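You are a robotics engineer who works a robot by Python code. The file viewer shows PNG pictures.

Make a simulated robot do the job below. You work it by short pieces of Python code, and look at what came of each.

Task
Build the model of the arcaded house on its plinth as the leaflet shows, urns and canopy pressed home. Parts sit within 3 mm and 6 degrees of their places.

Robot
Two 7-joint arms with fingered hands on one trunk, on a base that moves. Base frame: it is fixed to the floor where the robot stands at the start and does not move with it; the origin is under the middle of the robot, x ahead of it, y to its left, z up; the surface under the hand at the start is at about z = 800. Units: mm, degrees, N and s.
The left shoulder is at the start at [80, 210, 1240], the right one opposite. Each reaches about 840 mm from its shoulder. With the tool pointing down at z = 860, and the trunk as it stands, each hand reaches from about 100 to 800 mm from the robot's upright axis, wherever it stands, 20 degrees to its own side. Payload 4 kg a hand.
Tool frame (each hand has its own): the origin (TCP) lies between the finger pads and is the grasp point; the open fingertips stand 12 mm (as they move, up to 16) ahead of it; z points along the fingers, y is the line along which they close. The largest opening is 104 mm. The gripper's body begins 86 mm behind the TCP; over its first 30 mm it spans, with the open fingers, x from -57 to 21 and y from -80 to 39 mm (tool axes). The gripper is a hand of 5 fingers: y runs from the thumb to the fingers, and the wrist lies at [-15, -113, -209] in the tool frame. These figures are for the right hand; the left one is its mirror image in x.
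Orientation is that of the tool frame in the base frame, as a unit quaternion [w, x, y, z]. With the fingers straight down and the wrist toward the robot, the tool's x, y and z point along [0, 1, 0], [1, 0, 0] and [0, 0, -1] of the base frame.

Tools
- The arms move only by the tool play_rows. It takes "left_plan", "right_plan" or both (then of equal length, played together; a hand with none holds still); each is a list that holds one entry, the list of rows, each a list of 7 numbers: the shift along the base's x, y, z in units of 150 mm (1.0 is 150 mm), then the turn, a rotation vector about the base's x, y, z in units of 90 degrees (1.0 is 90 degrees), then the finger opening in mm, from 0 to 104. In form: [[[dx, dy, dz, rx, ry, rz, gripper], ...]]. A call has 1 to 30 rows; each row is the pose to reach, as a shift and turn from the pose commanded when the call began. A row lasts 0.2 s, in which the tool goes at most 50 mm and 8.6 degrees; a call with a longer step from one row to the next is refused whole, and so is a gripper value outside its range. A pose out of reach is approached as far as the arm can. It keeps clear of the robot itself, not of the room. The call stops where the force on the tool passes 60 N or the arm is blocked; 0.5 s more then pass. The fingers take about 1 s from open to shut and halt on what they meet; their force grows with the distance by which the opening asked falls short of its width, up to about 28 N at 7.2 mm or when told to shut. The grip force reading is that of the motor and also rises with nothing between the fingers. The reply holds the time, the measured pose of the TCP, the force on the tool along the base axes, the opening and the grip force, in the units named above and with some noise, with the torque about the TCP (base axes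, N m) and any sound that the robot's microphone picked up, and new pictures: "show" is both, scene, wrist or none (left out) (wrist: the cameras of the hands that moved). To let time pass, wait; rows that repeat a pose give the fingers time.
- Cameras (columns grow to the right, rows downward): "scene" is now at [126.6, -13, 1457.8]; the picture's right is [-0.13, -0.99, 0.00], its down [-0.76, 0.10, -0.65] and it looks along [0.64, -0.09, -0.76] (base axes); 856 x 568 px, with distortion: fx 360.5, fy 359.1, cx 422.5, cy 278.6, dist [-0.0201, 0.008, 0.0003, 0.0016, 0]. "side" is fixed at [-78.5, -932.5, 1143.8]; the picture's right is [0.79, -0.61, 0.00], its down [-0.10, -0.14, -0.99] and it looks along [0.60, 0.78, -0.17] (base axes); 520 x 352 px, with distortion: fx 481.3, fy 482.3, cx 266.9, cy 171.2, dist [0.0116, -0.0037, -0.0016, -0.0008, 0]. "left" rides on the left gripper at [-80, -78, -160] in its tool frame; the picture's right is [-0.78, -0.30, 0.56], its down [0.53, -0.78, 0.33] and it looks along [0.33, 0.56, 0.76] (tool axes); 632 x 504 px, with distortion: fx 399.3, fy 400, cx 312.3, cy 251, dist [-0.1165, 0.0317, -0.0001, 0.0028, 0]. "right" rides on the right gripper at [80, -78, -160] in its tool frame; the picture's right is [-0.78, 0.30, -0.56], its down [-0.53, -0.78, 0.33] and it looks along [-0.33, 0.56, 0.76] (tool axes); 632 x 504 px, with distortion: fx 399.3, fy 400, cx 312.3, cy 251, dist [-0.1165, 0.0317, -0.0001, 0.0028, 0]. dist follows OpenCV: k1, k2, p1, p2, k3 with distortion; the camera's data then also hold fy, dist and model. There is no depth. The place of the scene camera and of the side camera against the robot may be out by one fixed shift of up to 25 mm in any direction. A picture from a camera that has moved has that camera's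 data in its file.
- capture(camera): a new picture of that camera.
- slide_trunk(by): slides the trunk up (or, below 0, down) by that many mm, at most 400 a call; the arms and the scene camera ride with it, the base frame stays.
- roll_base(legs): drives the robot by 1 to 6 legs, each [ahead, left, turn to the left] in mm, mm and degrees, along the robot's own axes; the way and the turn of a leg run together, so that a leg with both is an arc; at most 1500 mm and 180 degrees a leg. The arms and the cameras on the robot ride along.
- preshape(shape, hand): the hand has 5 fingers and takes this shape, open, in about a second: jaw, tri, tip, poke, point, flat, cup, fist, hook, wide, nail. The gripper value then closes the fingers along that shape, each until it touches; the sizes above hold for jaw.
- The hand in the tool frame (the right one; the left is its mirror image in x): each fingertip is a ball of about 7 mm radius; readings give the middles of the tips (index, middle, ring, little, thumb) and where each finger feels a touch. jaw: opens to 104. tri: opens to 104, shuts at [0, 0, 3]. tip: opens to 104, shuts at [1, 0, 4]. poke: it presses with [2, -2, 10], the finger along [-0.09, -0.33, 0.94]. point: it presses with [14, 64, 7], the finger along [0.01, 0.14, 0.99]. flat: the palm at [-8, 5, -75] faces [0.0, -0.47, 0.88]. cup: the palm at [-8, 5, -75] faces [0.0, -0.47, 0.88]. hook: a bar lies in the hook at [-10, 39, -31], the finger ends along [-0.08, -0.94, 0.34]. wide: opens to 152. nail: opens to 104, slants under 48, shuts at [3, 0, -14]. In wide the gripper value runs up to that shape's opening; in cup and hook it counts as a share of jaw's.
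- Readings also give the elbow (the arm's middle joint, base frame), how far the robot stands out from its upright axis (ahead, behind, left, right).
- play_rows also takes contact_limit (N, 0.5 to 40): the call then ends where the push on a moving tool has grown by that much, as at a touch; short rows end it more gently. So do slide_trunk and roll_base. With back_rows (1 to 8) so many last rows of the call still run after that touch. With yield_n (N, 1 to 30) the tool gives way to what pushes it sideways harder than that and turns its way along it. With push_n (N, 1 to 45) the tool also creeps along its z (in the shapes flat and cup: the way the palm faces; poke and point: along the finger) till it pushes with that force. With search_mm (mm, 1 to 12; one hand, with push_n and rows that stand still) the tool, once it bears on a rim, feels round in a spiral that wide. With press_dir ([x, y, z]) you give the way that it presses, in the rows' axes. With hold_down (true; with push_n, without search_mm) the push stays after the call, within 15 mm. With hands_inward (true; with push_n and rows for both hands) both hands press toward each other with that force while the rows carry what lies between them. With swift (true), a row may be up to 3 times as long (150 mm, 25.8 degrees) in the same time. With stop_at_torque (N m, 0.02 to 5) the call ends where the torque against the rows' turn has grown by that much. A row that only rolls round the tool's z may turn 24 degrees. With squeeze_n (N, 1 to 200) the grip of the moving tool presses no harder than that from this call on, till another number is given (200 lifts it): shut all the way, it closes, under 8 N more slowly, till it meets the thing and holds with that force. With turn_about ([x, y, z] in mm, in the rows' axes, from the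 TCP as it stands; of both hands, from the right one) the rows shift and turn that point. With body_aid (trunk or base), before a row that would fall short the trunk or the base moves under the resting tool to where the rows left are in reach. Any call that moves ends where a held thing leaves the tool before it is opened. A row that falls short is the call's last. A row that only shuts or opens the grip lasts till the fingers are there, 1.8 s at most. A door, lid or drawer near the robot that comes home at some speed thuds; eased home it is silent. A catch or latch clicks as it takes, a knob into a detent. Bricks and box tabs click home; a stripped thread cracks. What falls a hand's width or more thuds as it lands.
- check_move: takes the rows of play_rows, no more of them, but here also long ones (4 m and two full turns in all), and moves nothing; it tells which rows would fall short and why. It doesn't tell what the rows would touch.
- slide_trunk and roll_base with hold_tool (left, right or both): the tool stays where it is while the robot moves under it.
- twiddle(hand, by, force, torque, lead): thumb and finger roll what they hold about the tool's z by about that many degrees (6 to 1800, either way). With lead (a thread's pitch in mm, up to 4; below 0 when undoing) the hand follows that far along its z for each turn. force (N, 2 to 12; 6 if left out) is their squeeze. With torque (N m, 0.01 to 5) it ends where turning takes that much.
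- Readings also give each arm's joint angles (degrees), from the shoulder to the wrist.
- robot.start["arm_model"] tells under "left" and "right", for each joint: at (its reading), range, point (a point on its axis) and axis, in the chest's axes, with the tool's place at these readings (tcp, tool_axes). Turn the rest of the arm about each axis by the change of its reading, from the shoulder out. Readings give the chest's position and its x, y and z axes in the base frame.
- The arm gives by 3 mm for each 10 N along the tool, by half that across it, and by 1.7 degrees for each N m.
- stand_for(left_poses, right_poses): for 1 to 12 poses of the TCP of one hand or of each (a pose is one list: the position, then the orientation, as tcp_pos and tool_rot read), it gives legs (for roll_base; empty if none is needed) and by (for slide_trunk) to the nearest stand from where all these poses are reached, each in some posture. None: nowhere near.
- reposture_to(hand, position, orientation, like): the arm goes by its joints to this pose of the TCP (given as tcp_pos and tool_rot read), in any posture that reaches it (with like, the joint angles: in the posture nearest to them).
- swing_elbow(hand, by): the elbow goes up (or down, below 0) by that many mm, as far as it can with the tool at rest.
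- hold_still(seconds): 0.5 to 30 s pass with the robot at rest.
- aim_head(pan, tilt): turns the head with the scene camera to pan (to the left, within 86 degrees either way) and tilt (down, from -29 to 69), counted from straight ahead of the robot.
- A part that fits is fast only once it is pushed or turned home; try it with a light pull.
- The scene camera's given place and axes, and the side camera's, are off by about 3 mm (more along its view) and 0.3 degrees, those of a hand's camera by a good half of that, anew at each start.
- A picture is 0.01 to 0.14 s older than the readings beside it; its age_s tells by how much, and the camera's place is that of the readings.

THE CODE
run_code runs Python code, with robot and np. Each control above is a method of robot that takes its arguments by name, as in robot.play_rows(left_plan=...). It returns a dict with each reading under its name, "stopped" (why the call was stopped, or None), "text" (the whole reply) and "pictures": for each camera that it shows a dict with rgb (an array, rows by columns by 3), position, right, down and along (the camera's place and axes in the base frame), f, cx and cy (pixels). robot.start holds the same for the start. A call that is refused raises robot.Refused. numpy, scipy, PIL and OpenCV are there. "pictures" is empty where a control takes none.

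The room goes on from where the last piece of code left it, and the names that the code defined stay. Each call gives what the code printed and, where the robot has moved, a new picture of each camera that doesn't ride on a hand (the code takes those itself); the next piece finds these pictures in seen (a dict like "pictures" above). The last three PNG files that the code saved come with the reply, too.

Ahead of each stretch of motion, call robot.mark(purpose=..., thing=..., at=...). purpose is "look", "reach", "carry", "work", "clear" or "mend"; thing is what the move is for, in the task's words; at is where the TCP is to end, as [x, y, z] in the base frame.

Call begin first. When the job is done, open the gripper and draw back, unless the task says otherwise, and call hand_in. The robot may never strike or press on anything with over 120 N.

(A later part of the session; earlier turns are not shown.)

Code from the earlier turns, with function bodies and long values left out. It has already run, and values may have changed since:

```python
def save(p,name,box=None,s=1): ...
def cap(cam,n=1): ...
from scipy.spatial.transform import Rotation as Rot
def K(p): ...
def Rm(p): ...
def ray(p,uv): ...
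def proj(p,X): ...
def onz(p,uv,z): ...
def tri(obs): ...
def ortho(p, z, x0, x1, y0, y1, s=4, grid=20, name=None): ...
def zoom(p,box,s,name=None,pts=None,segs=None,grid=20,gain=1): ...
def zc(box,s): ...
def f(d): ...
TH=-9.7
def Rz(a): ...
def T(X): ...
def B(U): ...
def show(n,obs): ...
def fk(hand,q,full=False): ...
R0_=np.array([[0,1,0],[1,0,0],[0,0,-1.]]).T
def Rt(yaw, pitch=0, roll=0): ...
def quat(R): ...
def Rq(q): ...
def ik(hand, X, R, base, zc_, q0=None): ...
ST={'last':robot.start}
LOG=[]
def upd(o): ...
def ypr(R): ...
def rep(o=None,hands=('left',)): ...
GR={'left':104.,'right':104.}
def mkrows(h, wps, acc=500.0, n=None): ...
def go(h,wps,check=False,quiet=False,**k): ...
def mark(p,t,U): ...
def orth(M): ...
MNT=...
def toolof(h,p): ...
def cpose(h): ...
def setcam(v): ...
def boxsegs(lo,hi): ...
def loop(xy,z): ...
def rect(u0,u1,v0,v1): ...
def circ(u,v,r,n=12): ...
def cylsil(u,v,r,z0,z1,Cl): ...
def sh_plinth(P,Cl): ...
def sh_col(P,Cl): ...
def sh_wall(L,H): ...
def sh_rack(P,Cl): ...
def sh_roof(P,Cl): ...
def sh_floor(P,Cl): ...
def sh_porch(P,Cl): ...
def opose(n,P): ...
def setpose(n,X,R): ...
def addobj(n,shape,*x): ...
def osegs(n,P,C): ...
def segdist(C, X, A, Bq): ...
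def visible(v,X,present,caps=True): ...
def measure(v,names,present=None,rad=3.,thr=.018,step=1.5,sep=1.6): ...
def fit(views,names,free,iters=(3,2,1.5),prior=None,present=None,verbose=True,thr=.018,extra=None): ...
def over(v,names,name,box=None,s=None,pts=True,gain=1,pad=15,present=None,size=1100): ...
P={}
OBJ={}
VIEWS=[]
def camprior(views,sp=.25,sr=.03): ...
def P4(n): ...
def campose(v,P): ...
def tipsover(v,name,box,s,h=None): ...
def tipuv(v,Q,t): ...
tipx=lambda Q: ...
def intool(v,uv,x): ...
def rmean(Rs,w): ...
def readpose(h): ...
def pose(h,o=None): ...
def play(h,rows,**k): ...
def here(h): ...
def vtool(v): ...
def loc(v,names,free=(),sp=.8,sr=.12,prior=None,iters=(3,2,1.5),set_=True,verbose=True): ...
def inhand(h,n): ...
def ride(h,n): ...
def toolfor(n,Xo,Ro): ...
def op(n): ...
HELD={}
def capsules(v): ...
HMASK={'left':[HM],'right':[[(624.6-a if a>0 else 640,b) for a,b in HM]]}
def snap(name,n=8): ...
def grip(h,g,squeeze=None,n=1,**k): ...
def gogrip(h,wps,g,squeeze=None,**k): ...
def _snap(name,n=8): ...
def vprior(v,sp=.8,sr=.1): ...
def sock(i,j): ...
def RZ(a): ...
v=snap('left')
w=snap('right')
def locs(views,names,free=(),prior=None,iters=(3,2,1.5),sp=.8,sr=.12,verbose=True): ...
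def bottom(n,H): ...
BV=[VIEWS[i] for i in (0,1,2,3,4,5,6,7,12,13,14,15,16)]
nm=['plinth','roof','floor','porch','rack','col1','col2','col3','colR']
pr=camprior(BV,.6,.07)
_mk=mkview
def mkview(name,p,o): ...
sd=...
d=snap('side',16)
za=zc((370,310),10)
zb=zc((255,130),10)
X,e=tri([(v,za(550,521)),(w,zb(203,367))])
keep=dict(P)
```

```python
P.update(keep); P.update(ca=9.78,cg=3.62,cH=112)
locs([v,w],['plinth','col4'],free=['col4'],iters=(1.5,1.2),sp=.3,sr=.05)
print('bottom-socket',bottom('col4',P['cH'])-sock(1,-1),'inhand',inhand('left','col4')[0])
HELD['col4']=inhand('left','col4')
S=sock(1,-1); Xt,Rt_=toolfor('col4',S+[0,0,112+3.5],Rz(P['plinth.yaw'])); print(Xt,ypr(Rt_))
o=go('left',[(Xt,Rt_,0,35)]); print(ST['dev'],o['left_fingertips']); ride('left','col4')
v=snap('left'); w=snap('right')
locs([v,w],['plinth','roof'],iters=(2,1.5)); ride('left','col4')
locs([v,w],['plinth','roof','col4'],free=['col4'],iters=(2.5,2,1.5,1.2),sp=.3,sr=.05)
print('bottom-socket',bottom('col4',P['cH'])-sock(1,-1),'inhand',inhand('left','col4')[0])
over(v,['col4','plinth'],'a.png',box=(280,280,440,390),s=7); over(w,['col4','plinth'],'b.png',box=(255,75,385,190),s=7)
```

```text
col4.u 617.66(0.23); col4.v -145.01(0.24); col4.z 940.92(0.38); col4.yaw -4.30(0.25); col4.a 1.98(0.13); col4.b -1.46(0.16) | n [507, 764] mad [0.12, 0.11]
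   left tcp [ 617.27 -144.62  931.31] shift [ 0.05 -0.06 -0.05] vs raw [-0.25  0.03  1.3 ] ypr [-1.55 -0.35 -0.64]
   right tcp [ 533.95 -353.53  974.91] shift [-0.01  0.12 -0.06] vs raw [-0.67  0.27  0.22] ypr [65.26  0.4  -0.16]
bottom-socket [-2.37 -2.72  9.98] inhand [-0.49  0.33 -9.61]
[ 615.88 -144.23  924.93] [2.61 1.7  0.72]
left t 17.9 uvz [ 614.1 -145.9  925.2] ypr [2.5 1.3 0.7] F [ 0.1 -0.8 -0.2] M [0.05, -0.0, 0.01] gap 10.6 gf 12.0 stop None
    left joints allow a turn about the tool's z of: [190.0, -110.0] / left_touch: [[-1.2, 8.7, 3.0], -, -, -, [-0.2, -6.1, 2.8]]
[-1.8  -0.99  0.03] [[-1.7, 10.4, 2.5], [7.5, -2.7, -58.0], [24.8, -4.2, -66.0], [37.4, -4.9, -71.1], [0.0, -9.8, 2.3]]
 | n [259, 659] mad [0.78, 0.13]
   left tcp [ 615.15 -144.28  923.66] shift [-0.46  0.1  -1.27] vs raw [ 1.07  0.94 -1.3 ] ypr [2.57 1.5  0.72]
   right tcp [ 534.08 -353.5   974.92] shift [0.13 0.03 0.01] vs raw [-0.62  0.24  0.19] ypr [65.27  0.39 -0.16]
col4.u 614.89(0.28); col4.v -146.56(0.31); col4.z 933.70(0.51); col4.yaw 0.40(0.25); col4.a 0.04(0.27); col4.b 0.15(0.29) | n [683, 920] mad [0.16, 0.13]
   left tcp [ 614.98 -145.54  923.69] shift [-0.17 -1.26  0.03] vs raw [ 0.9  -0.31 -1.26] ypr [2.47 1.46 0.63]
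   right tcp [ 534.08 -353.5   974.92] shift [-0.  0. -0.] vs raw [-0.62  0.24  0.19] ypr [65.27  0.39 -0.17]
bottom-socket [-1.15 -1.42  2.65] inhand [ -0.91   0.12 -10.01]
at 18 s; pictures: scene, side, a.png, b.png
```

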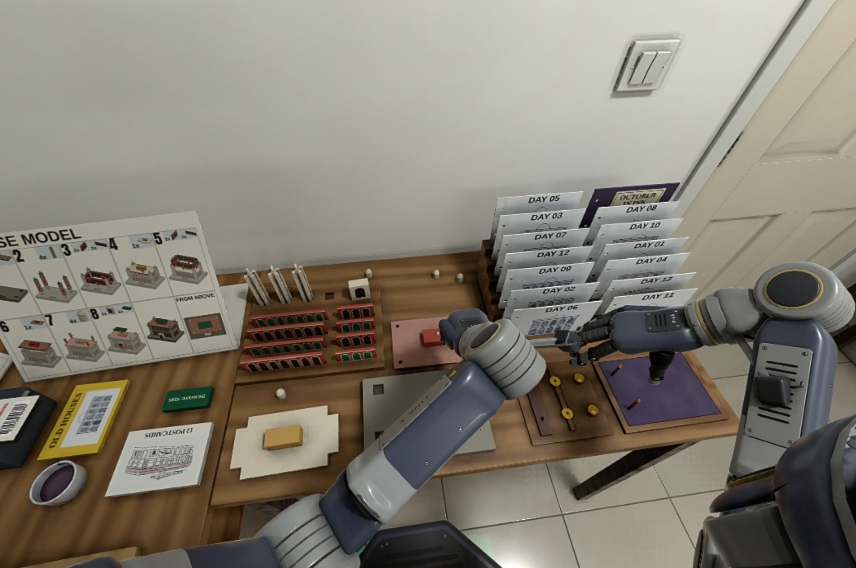

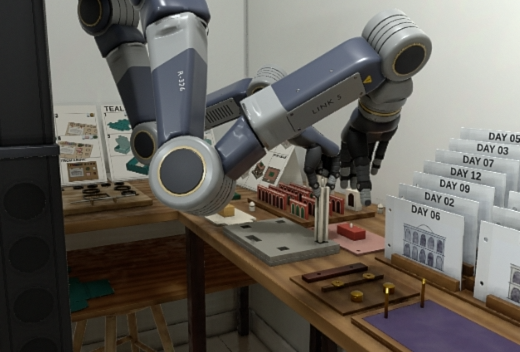

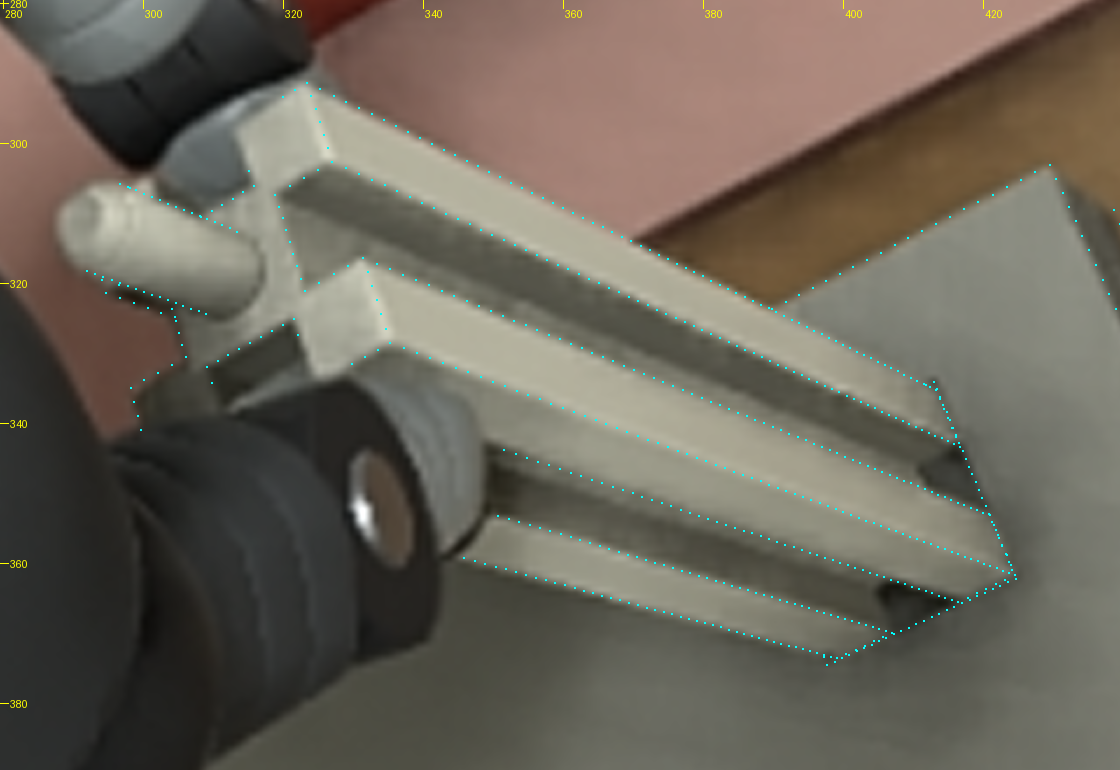

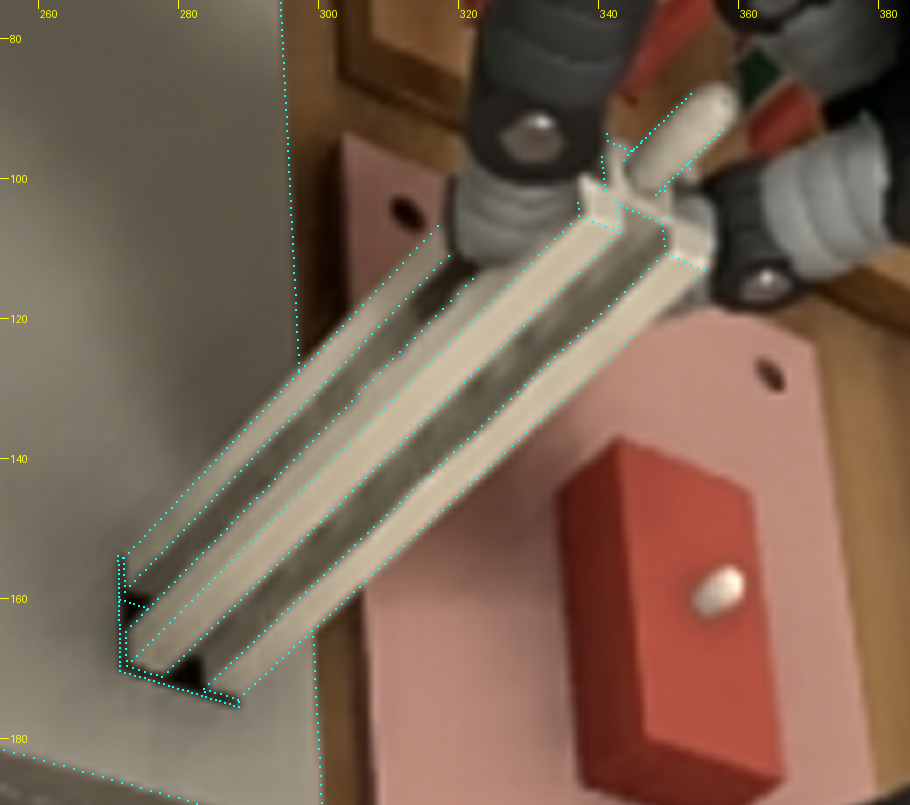

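```python
HELD['col4']=inhand('left','col4')
def rel(h,steps,g=None,**k):
    # steps: list of (du,dv,dz[,rx,ry,rz deg in table axes]) from the pose now
    rows=[np.r_[B(s[:3])/150,B(s[3:6] if len(s)>3 else [0,0,0])/90,GR[h] if g is None else g] for s in steps]
    o=play(h,rows,**k); rep(o,(h,)); return o
mark('carry','column',[616,-144.3,911])
dx,dy=1.0,1.25
o=rel('left',[(dx,dy,-.3),(dx,dy,-1.5),(dx,dy,-3.5),(dx,dy,-6),(dx,dy,-9),(dx,dy,-11.5),(dx,dy,-13.3)],contact_limit=3.5); print(o['left_fingertips']); ride('left','col4')
v=snap('left'); w=snap('right')
locs([v,w],['plinth','roof'],iters=(4,3,2,1.5)); ride('left','col4')
locs([v,w],['plinth','roof','col4'],free=['col4'],iters=(2.5,2,1.5,1.2),sp=.3,sr=.05)
print('bottom-socket',bottom('col4',P['cH'])-sock(1,-1),'inhand',inhand('left','col4')[0])
over(v,['col4','plinth'],'a.png',box=(280,280,440,390),s=7); over(w,['col4','plinth'],'b.png',box=(255,75,385,190),s=7)
```

```text
left t 19.7 uvz [ 616.3 -143.7  911.6] ypr [2.5 1.3 0.7] F [0.3 0.1 0.1] M [0.0, -0.02, -0.01] gap 10.6 gf 11.5 stop None
    left joints allow a turn about the tool's z of: [180.0, -100.0] / left_touch: [[-1.0, 8.8, 3.3], -, -, -, [-1.4, -6.5, 2.4]]
[[-2.5, 9.0, 2.8], [7.5, -2.7, -58.0], [24.8, -4.2, -66.0], [37.4, -4.9, -71.1], [-0.9, -9.9, 1.8]]
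 | n [354, 642] mad [0.15, 0.13]
   left tcp [ 615.88 -144.24  911.4 ] shift [-0.07  0.03  0.8 ] vs raw [ 0.13 -0.06 -0.37] ypr [2.43 1.41 0.64]
   right tcp [ 534.02 -353.48  974.94] shift [-0.06  0.02  0.02] vs raw [-0.58  0.23  0.16] ypr [65.28  0.39 -0.16]
col4.u 615.85(0.30); col4.v -145.38(0.32); col4.z 920.98(0.56); col4.yaw 1.39(0.27); col4.a -0.20(0.30); col4.b 0.33(0.32) | n [663, 897] mad [0.15, 0.13]
   left tcp [ 615.87 -144.27  911.49] shift [-0.01 -0.03  0.09] vs raw [ 0.12 -0.09 -0.28] ypr [2.42 1.39 0.64]
   right tcp [ 534.01 -353.46  974.95] shift [-0.01  0.01  0.01] vs raw [-0.59  0.25  0.16] ypr [65.28  0.39 -0.17]
bottom-socket [  0.27   0.11 -10.06] inhand [-1.    0.16 -9.5 ]
at 20 s; pictures: scene, side, a.png, b.png
```

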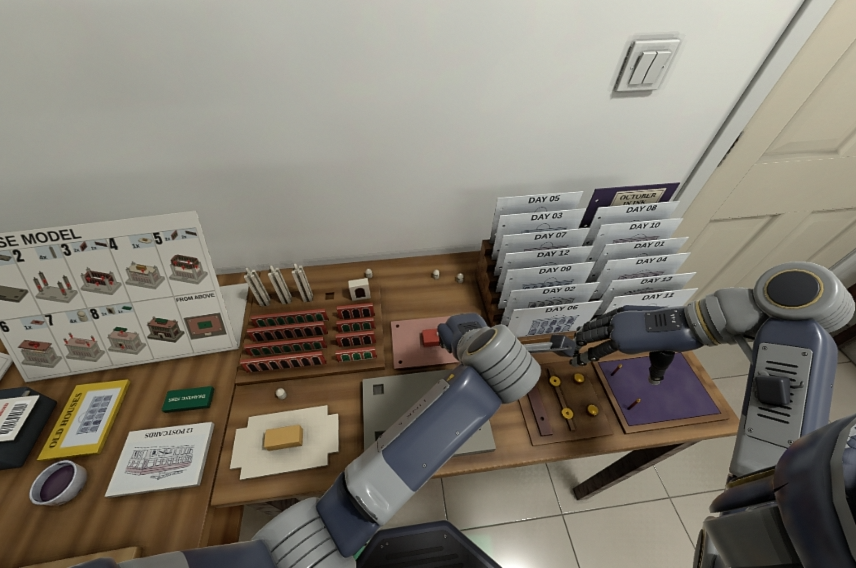

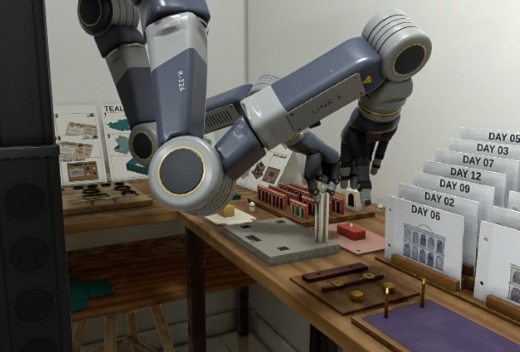

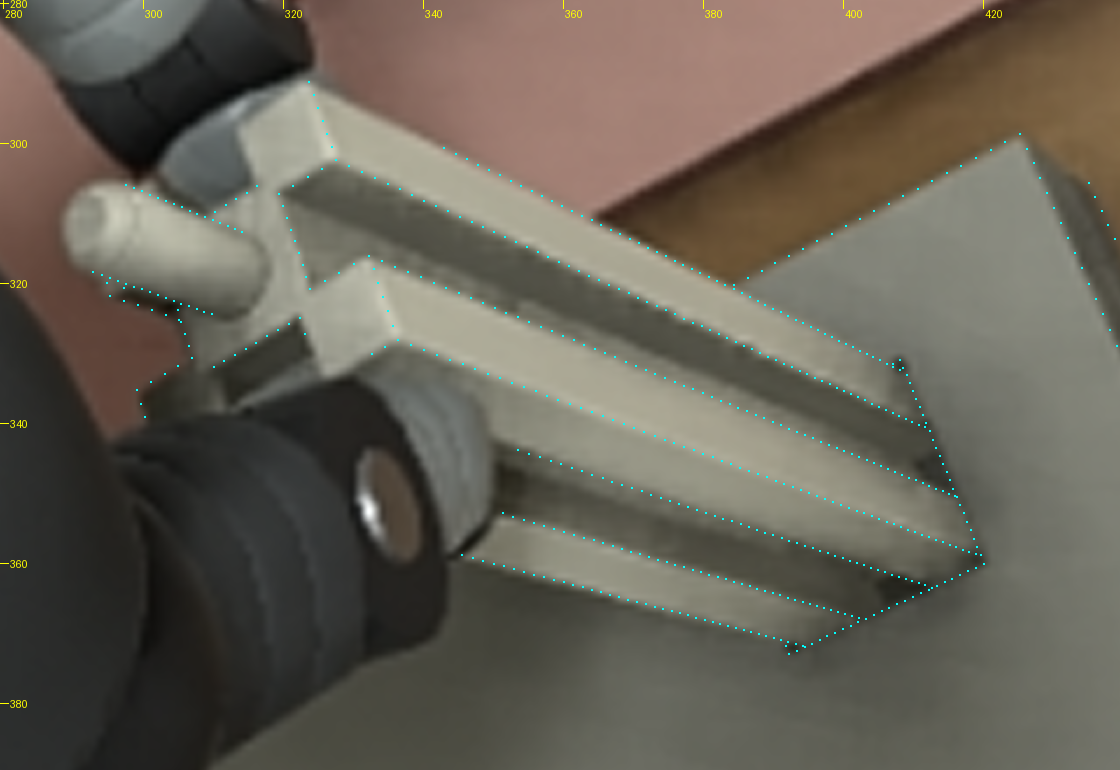

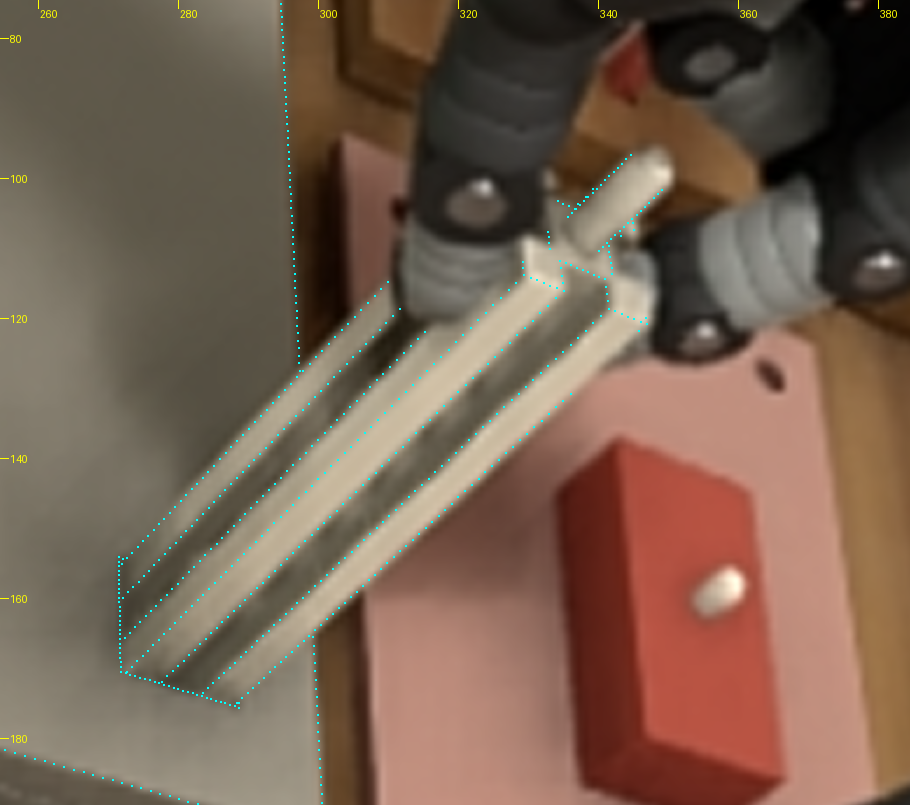

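```python
def release(h,g,wps,purpose=None,**k):
    GR[h]=g; rows=mkrows(h,wps); rows=np.vstack([[0,0,0,0,0,0,g],rows]); assert len(rows)<=30,len(rows)
    o=play(h,rows,**k); rep(o,(h,)); return o
def next_col(n,R=None,dv=0):
    X0,R0=here('left'); c=op(n); R=Rt(0) if R is None else R; G=np.array([c[0]+.3,c[1]+.6+dv,c[2]-8.0])
    mark('clear','column',X0+[0,0,50]); 
    o=play('left',[[0,0,0,0,0,0,32]]); 
    mark('reach','column',G)
    gogrip('left',[(X0+[0,0,62],R0,34,130,25),([G[0],G[1],972],R,34,220,28),(G+[0,0,10],R,34,100,2),(G,R,34,35)],0,squeeze=12)
next_col('col3'); del HELD['col4']
w=snap('right'); v=snap('left')
locs([w],['plinth','col4'],free=['col4'],prior={'col4.z':(921,.3),'col4.a':(0,.5),'col4.b':(0,.5)},iters=(2,1.5,1.2),sp=.3,sr=.05); print(op('col4')[:3]-sock(1,-1))
locs([v],['porch','rack','S4','L4','L3','col2','col1'],iters=(4,3,2,1.5))
fit([v],['col3'],['col3'],prior={'col3.z':(915.5,.3)},iters=(3,2,1.5)); print(inhand('left','col3')[0])
over(v,['col3','porch','L4'],'a.png',box=(250,200,632,504)); over(w,['col4','plinth'],'b.png',box=(255,75,385,190),s=7)
```

```text
left t 26.7 uvz [866.3 180.9 907.2] ypr [0.2 0.5 0.4] F [ 0.9 -0.3  0.2] M [0.01, -0.03, 0.0] gap 14.5 gf 5.5 stop None
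    left joints allow a turn about the tool's z of: [70.0, -80.0] / left_touch: [[-1.3, 6.9, 2.9], -, -, -, [-0.7, -11.4, 0.8]]
col4.u 616.70(0.35); col4.v -144.27(0.45); col4.z 921.01(0.29); col4.yaw -0.61(0.56); col4.a 0.01(0.29); col4.b 0.09(0.38) | n [773] mad [0.17]
   right tcp [ 533.38 -353.35  974.82] shift [-0.63  0.11 -0.13] vs raw [-1.28  0.16 -0.01] ypr [65.24  0.38 -0.08]
[  0.74   0.57 101.96]
 | n [299] mad [0.18]
   left tcp [868.18 181.15 906.95] shift [ 0.97  0.56 -0.32] vs raw [ 0.83  0.44 -0.13] ypr [0.18 0.28 0.24]
n 292 mad 0.37 col3.u 865.88(0.16); col3.v 180.11(0.18); col3.z 915.54(0.29); col3.yaw -0.52(0.39); col3.a 0.08(0.31); col3.b -0.39(0.34)
[-0.99 -2.26 -8.61]
at 27 s; pictures: scene, side, a.png, b.png
```

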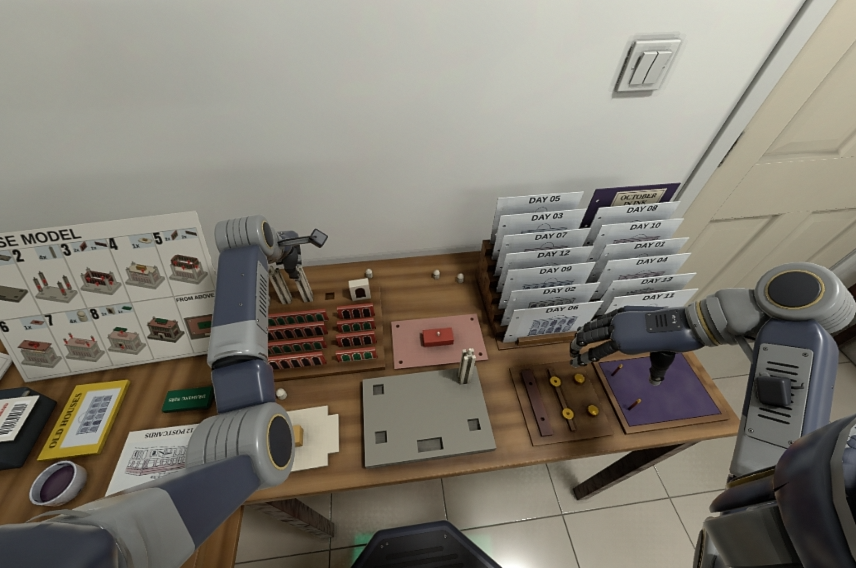

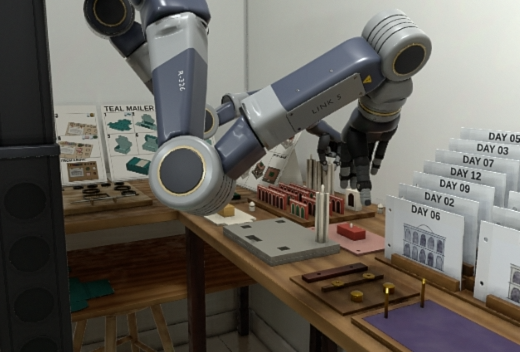

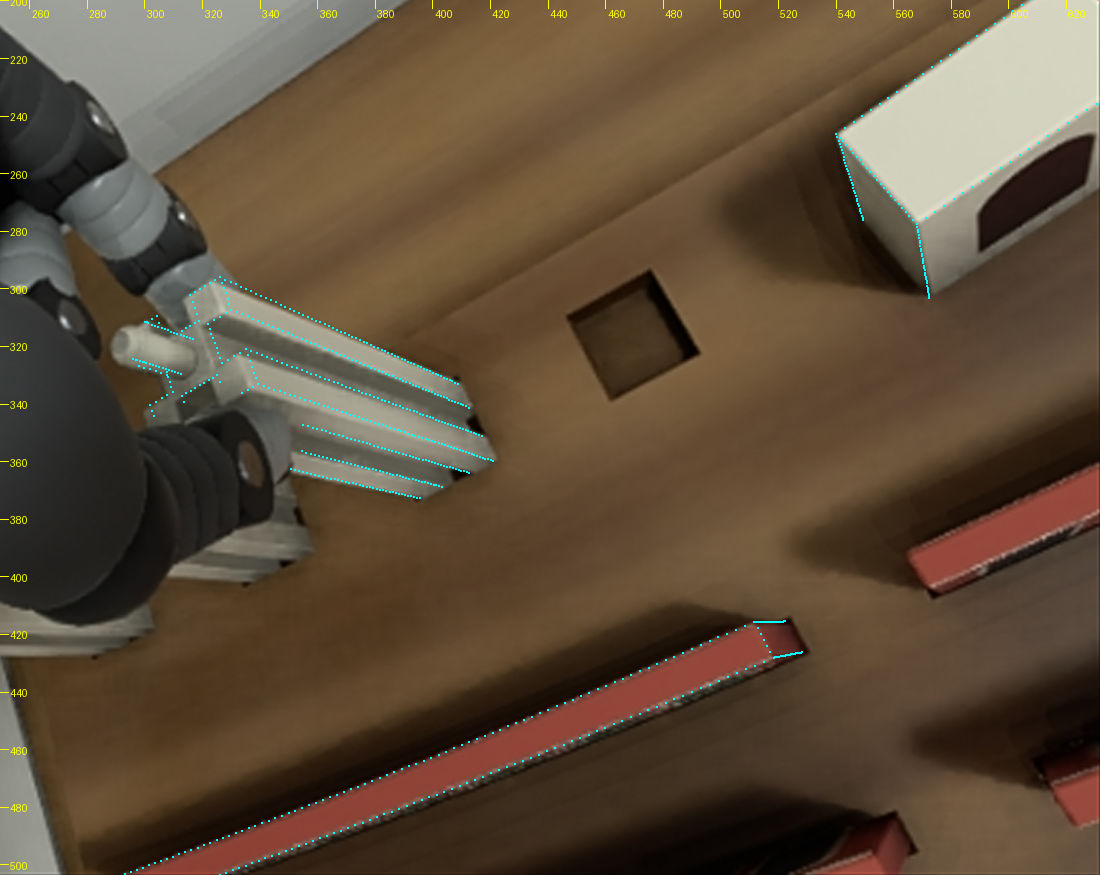

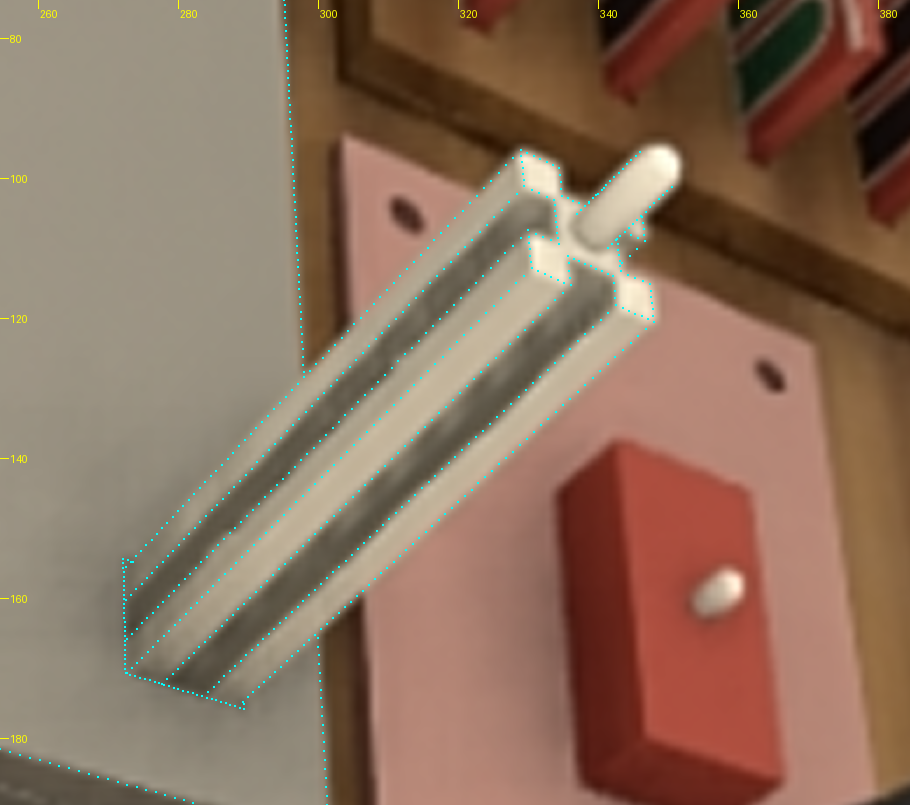

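```python
NOMR=R0_.copy()  # upright part, tool yaw 0
def carry_col(n,ij,ztop,x=(-.6,.2),r=None,h=7,via=()):
    HELD[n]=(np.array([x[0],x[1],ztop]),R0_.T.copy() if r is None else r)
    X0,R0=here('left'); S=sock(*ij); Xt,Rt_=toolfor(n,S+[0,0,112+h],Rz(P['plinth.yaw']))
    mark('carry','column',Xt-[0,0,10+h])
    o=go('left',[(X0+[0,0,16],R0,0,40,5),(X0+[0,0,82],R0,0,160,35)]+list(via)+[([Xt[0],Xt[1],Xt[2]+55],Rt_,0,210,35),(Xt+[0,0,7],Rt_,0,100,2),(Xt,Rt_,0,25)]); print(ST['dev'],o['left_fingertips'][0],o['left_fingertips'][4]); ride('left',n)
def look_col(n,ij,others=(),wide=False,pics=True):
    global v,w
    v=snap('left'); w=snap('right'); st=['plinth','roof','floor']+list(others)
    locs([v,w],st,iters=(4,3,2,1.5),verbose=False); ride('left',n)
    locs([v,w],st+[n],free=[n],iters=(5,4,3,2,1.5,1.2) if wide else (2.5,2,1.5,1.2),sp=.3,sr=.05)
    e=bottom(n,P['cH'])-sock(*ij); HELD[n]=inhand('left',n); print('bottom-socket',e,'inhand',HELD[n][0])
    if pics:
        over(v,[n,'plinth'],'a.png',box=(280,280,450,400),s=6); q=proj(w,[bottom(n,112),op(n)[:3]]); over(w,[n,'plinth'],'b.png',box=(int(q[:,0].min()-20),int(max(0,q[:,1].min()-25)),int(q[:,0].max()+25),int(q[:,1].max()+20)),s=6)
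    return e
carry_col('col3',(-1,-1),-8.8)
e=look_col('col3',(-1,-1),['col4'],wide=True)
```

```text
left t 31.0 uvz [ 523.8 -144.5  929.1] ypr [-0.1  0.2  0. ] F [-0.4 -0.6 -0.6] M [0.02, -0.02, 0.01] gap 9.0 gf 5.8 stop None
    left joints allow a turn about the tool's z of: [250.0, -140.0] / left_touch: [[-1.3, 9.4, 3.0], -, -, -, [-1.6, -8.7, 0.5]]
[-2.26 -0.47 -0.55] [-1.4, 9.2, 3.4] [0.1, -11.9, 3.4]
col3.u 523.11(0.14); col3.v -144.51(0.18); col3.z 938.33(0.28); col3.yaw 0.28(0.24); col3.a 1.12(0.08); col3.b -0.56(0.09) | n [1201, 1186] mad [0.19, 0.16]
   left tcp [ 523.35 -144.49  929.48] shift [0.   0.   0.01] vs raw [-0.15  0.06  0.79] ypr [-0.31  0.19  0.  ]
   right tcp [ 532.08 -354.03  975.34] shift [-0.22 -0.04  0.01] vs raw [-2.55 -0.19  0.66] ypr [65.1   0.44 -0.22]
bottom-socket [-5.04 -0.93  7.32] inhand [-0.02 -0.21 -8.86]
at 31 s; pictures: scene, side, a.png, b.png
```

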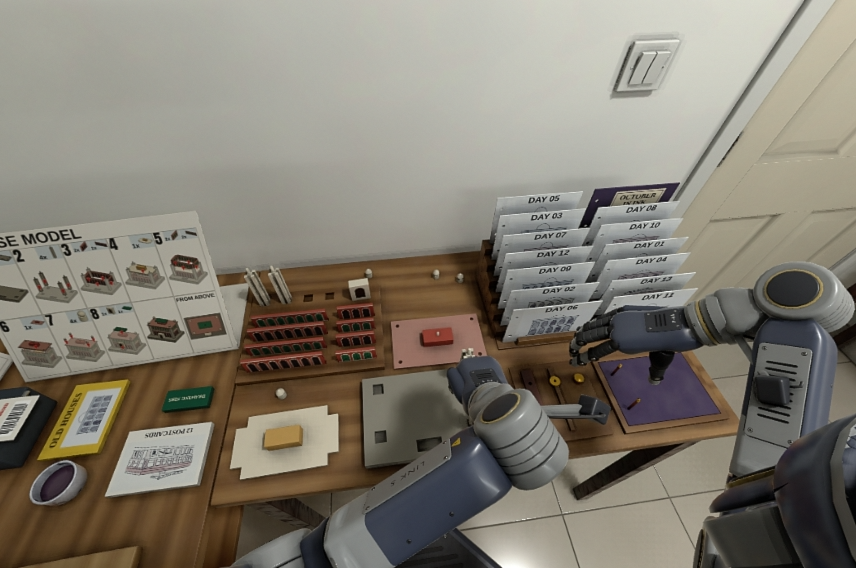

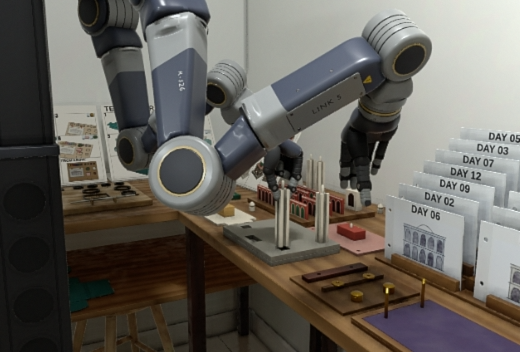

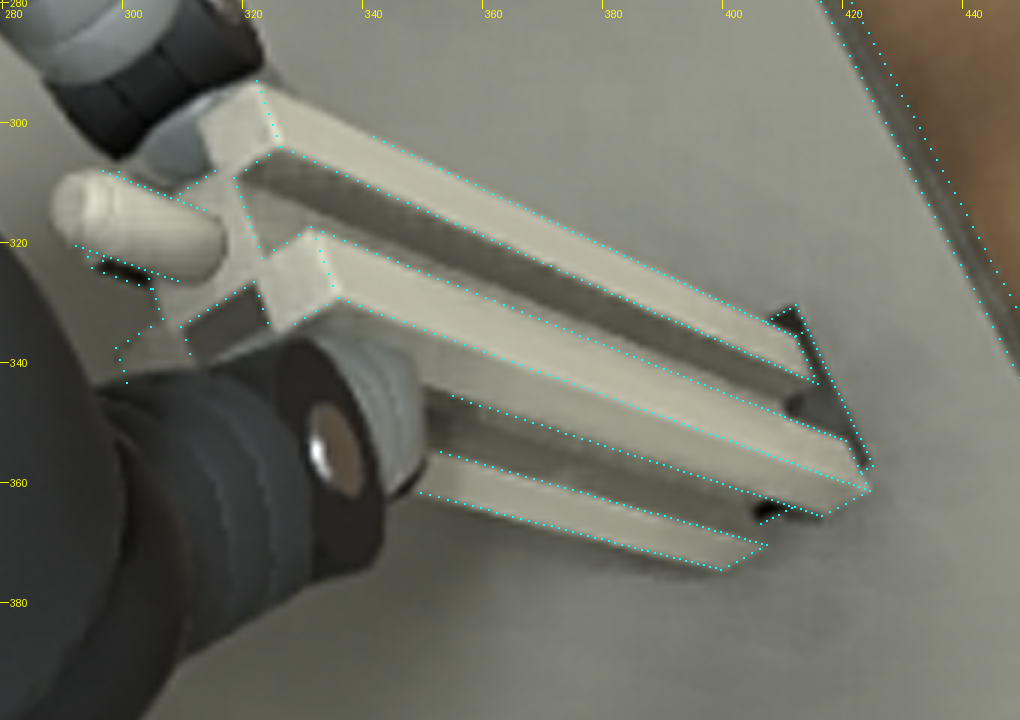

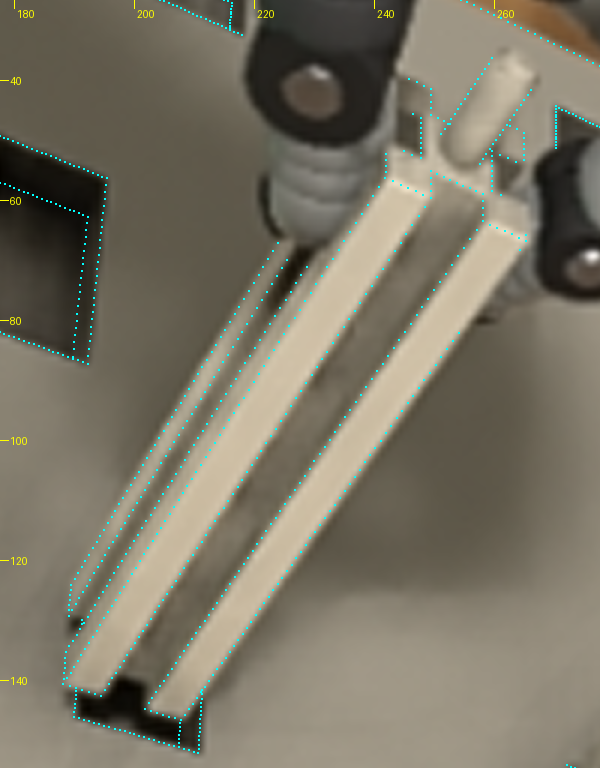

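```python
def setview(v,X,R):
    C=np.array(X)+Rz(-TH)@R@MNT[v['name']][0]; Rc=MNT[v['name']][1]@R.T@Rz(TH)
    c=np.r_[v['R0']@(C-v['C0']),np.degrees(Rot.from_matrix(Rc@v['R0'].T).as_rotvec())]
    for i in range(6): P[v['id']+'.c%d'%i]=float(c[i])
    v['tcp'],v['Rt']=vtool(v); setcam(v)
RPARK=(np.array([534.0,-353.5,974.93]),Rt(65.27,.39,-.16))
setview(w,*RPARK)
over(w,['plinth','col4','roof'],'a.png',box=(130,0,400,220),s=5)
locs([w],['plinth'],iters=(2,1.5),sp=.3,sr=.05)
over(w,['plinth','col4','roof'],'b.png',box=(130,0,400,220),s=5)
```

```text
| n [361] mad [0.16]
   right tcp [ 533.37 -353.57  974.77] shift [-0.63 -0.07 -0.16] vs raw [-1.26  0.27  0.09] ypr [65.24  0.37 -0.08]
at 31 s; pictures: a.png, b.png
```

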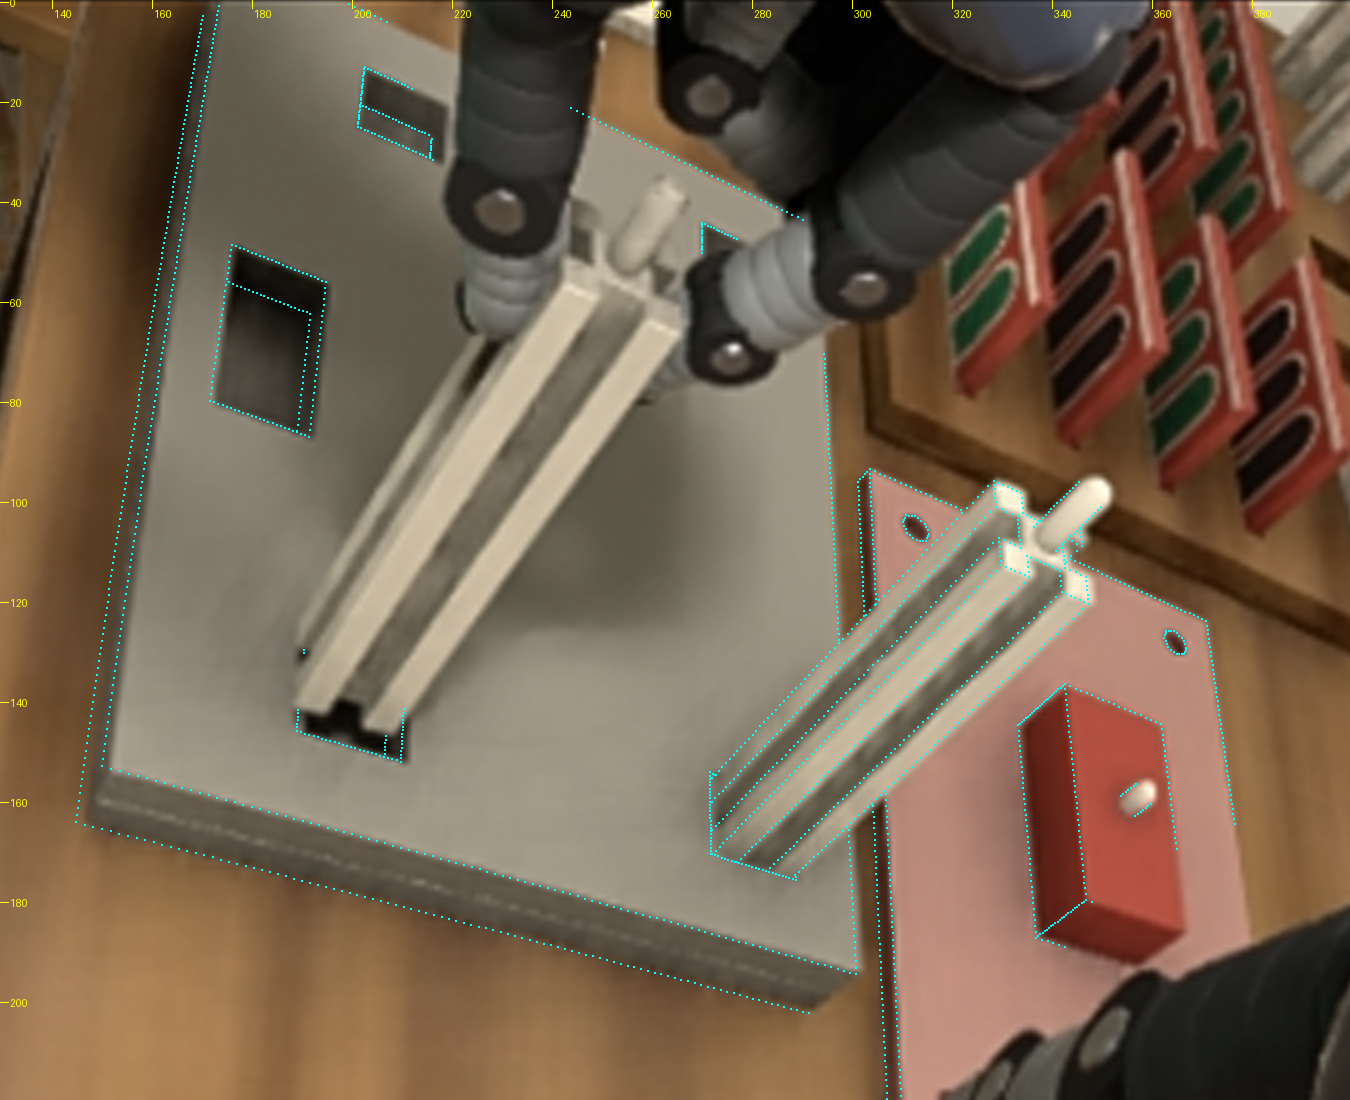

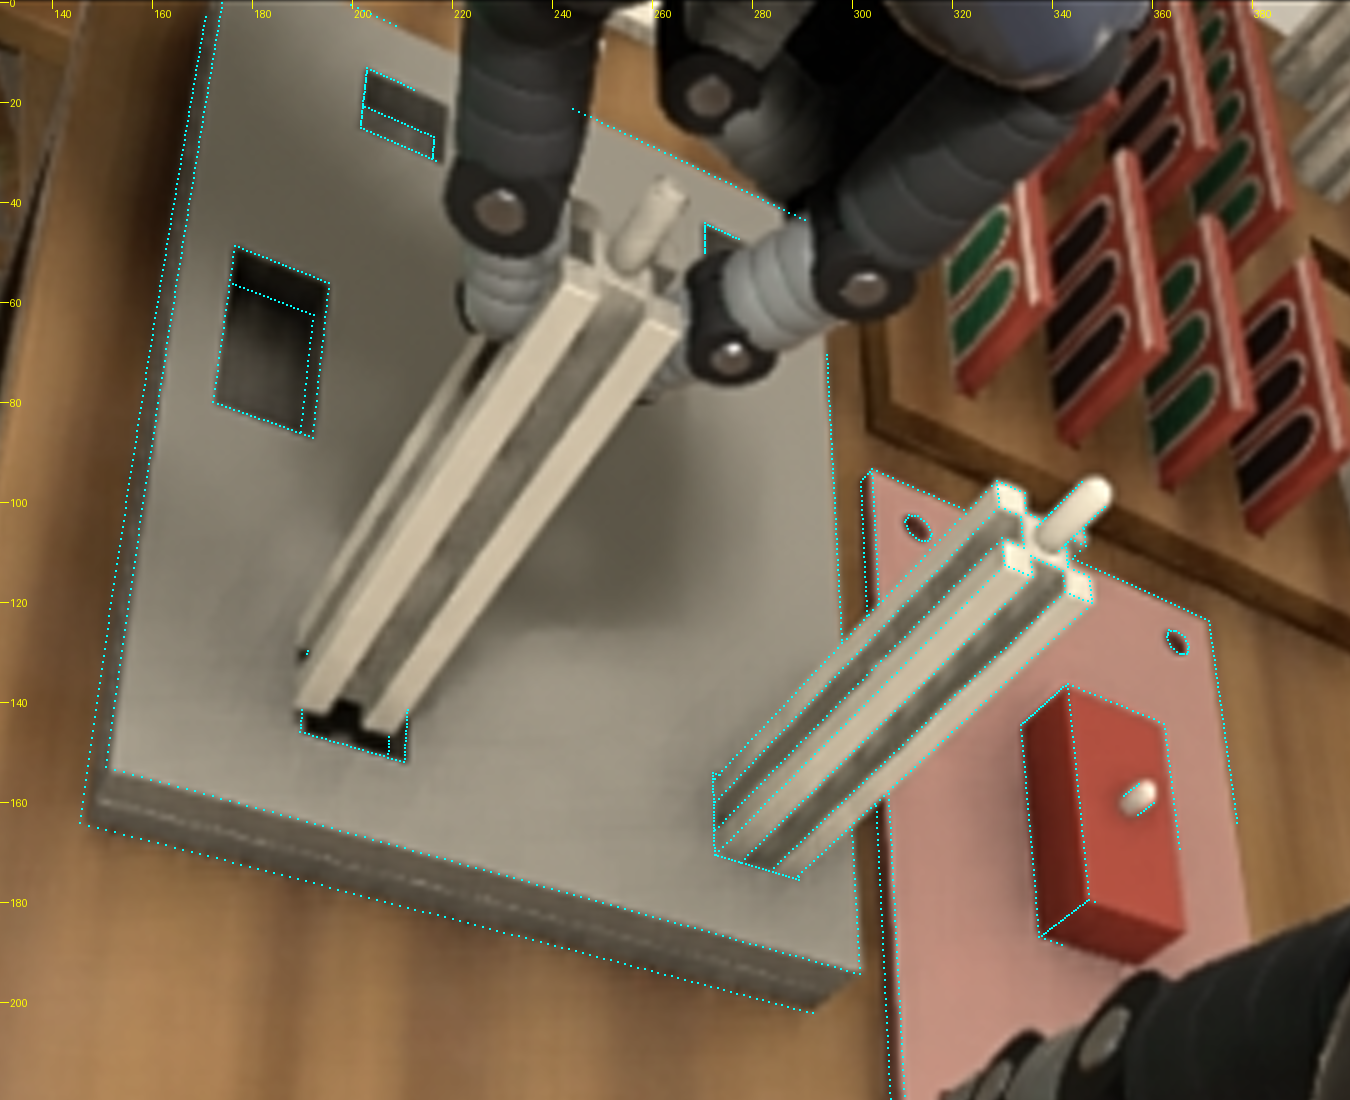

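```python
def stats(views,n):
    for x in views:
        m=[a[4] for a in x['ms'] if a[0]==n]; print('   ',x['name'],len(m),'mad %.2f'%np.median(np.abs(m)) if m else '')
locs([v],['plinth','roof','col4'],iters=(2,1.5),sp=.6,sr=.1)
fit([v,w],['col3'],['col3'],iters=(3,2,1.5,1.2)); stats([v,w],'col3'); print(bottom('col3',112)-sock(-1,-1),inhand('left','col3')[0])
over(v,['col3','plinth','col4'],'a.png',box=(250,100,520,420),s=4); over(w,['col3','plinth'],'b.png',box=(170,25,290,165),s=8)
```

```text
| n [852] mad [0.2]
   left tcp [ 523.15 -144.52  929.44] shift [-0.19 -0.03 -0.03] vs raw [-0.35  0.04  0.76] ypr [-0.36  0.23  0.04]
n 622 mad 0.20 col3.u 523.88(0.12); col3.v -143.57(0.14); col3.z 936.57(0.24); col3.yaw 0.47(0.26); col3.a 1.33(0.08); col3.b -0.79(0.10)
    left 326 mad 0.22
    right 296 mad 0.16
[-4.66 -0.44  5.56] [ 0.96  0.75 -7.12]
at 31 s; pictures: a.png, b.png
```

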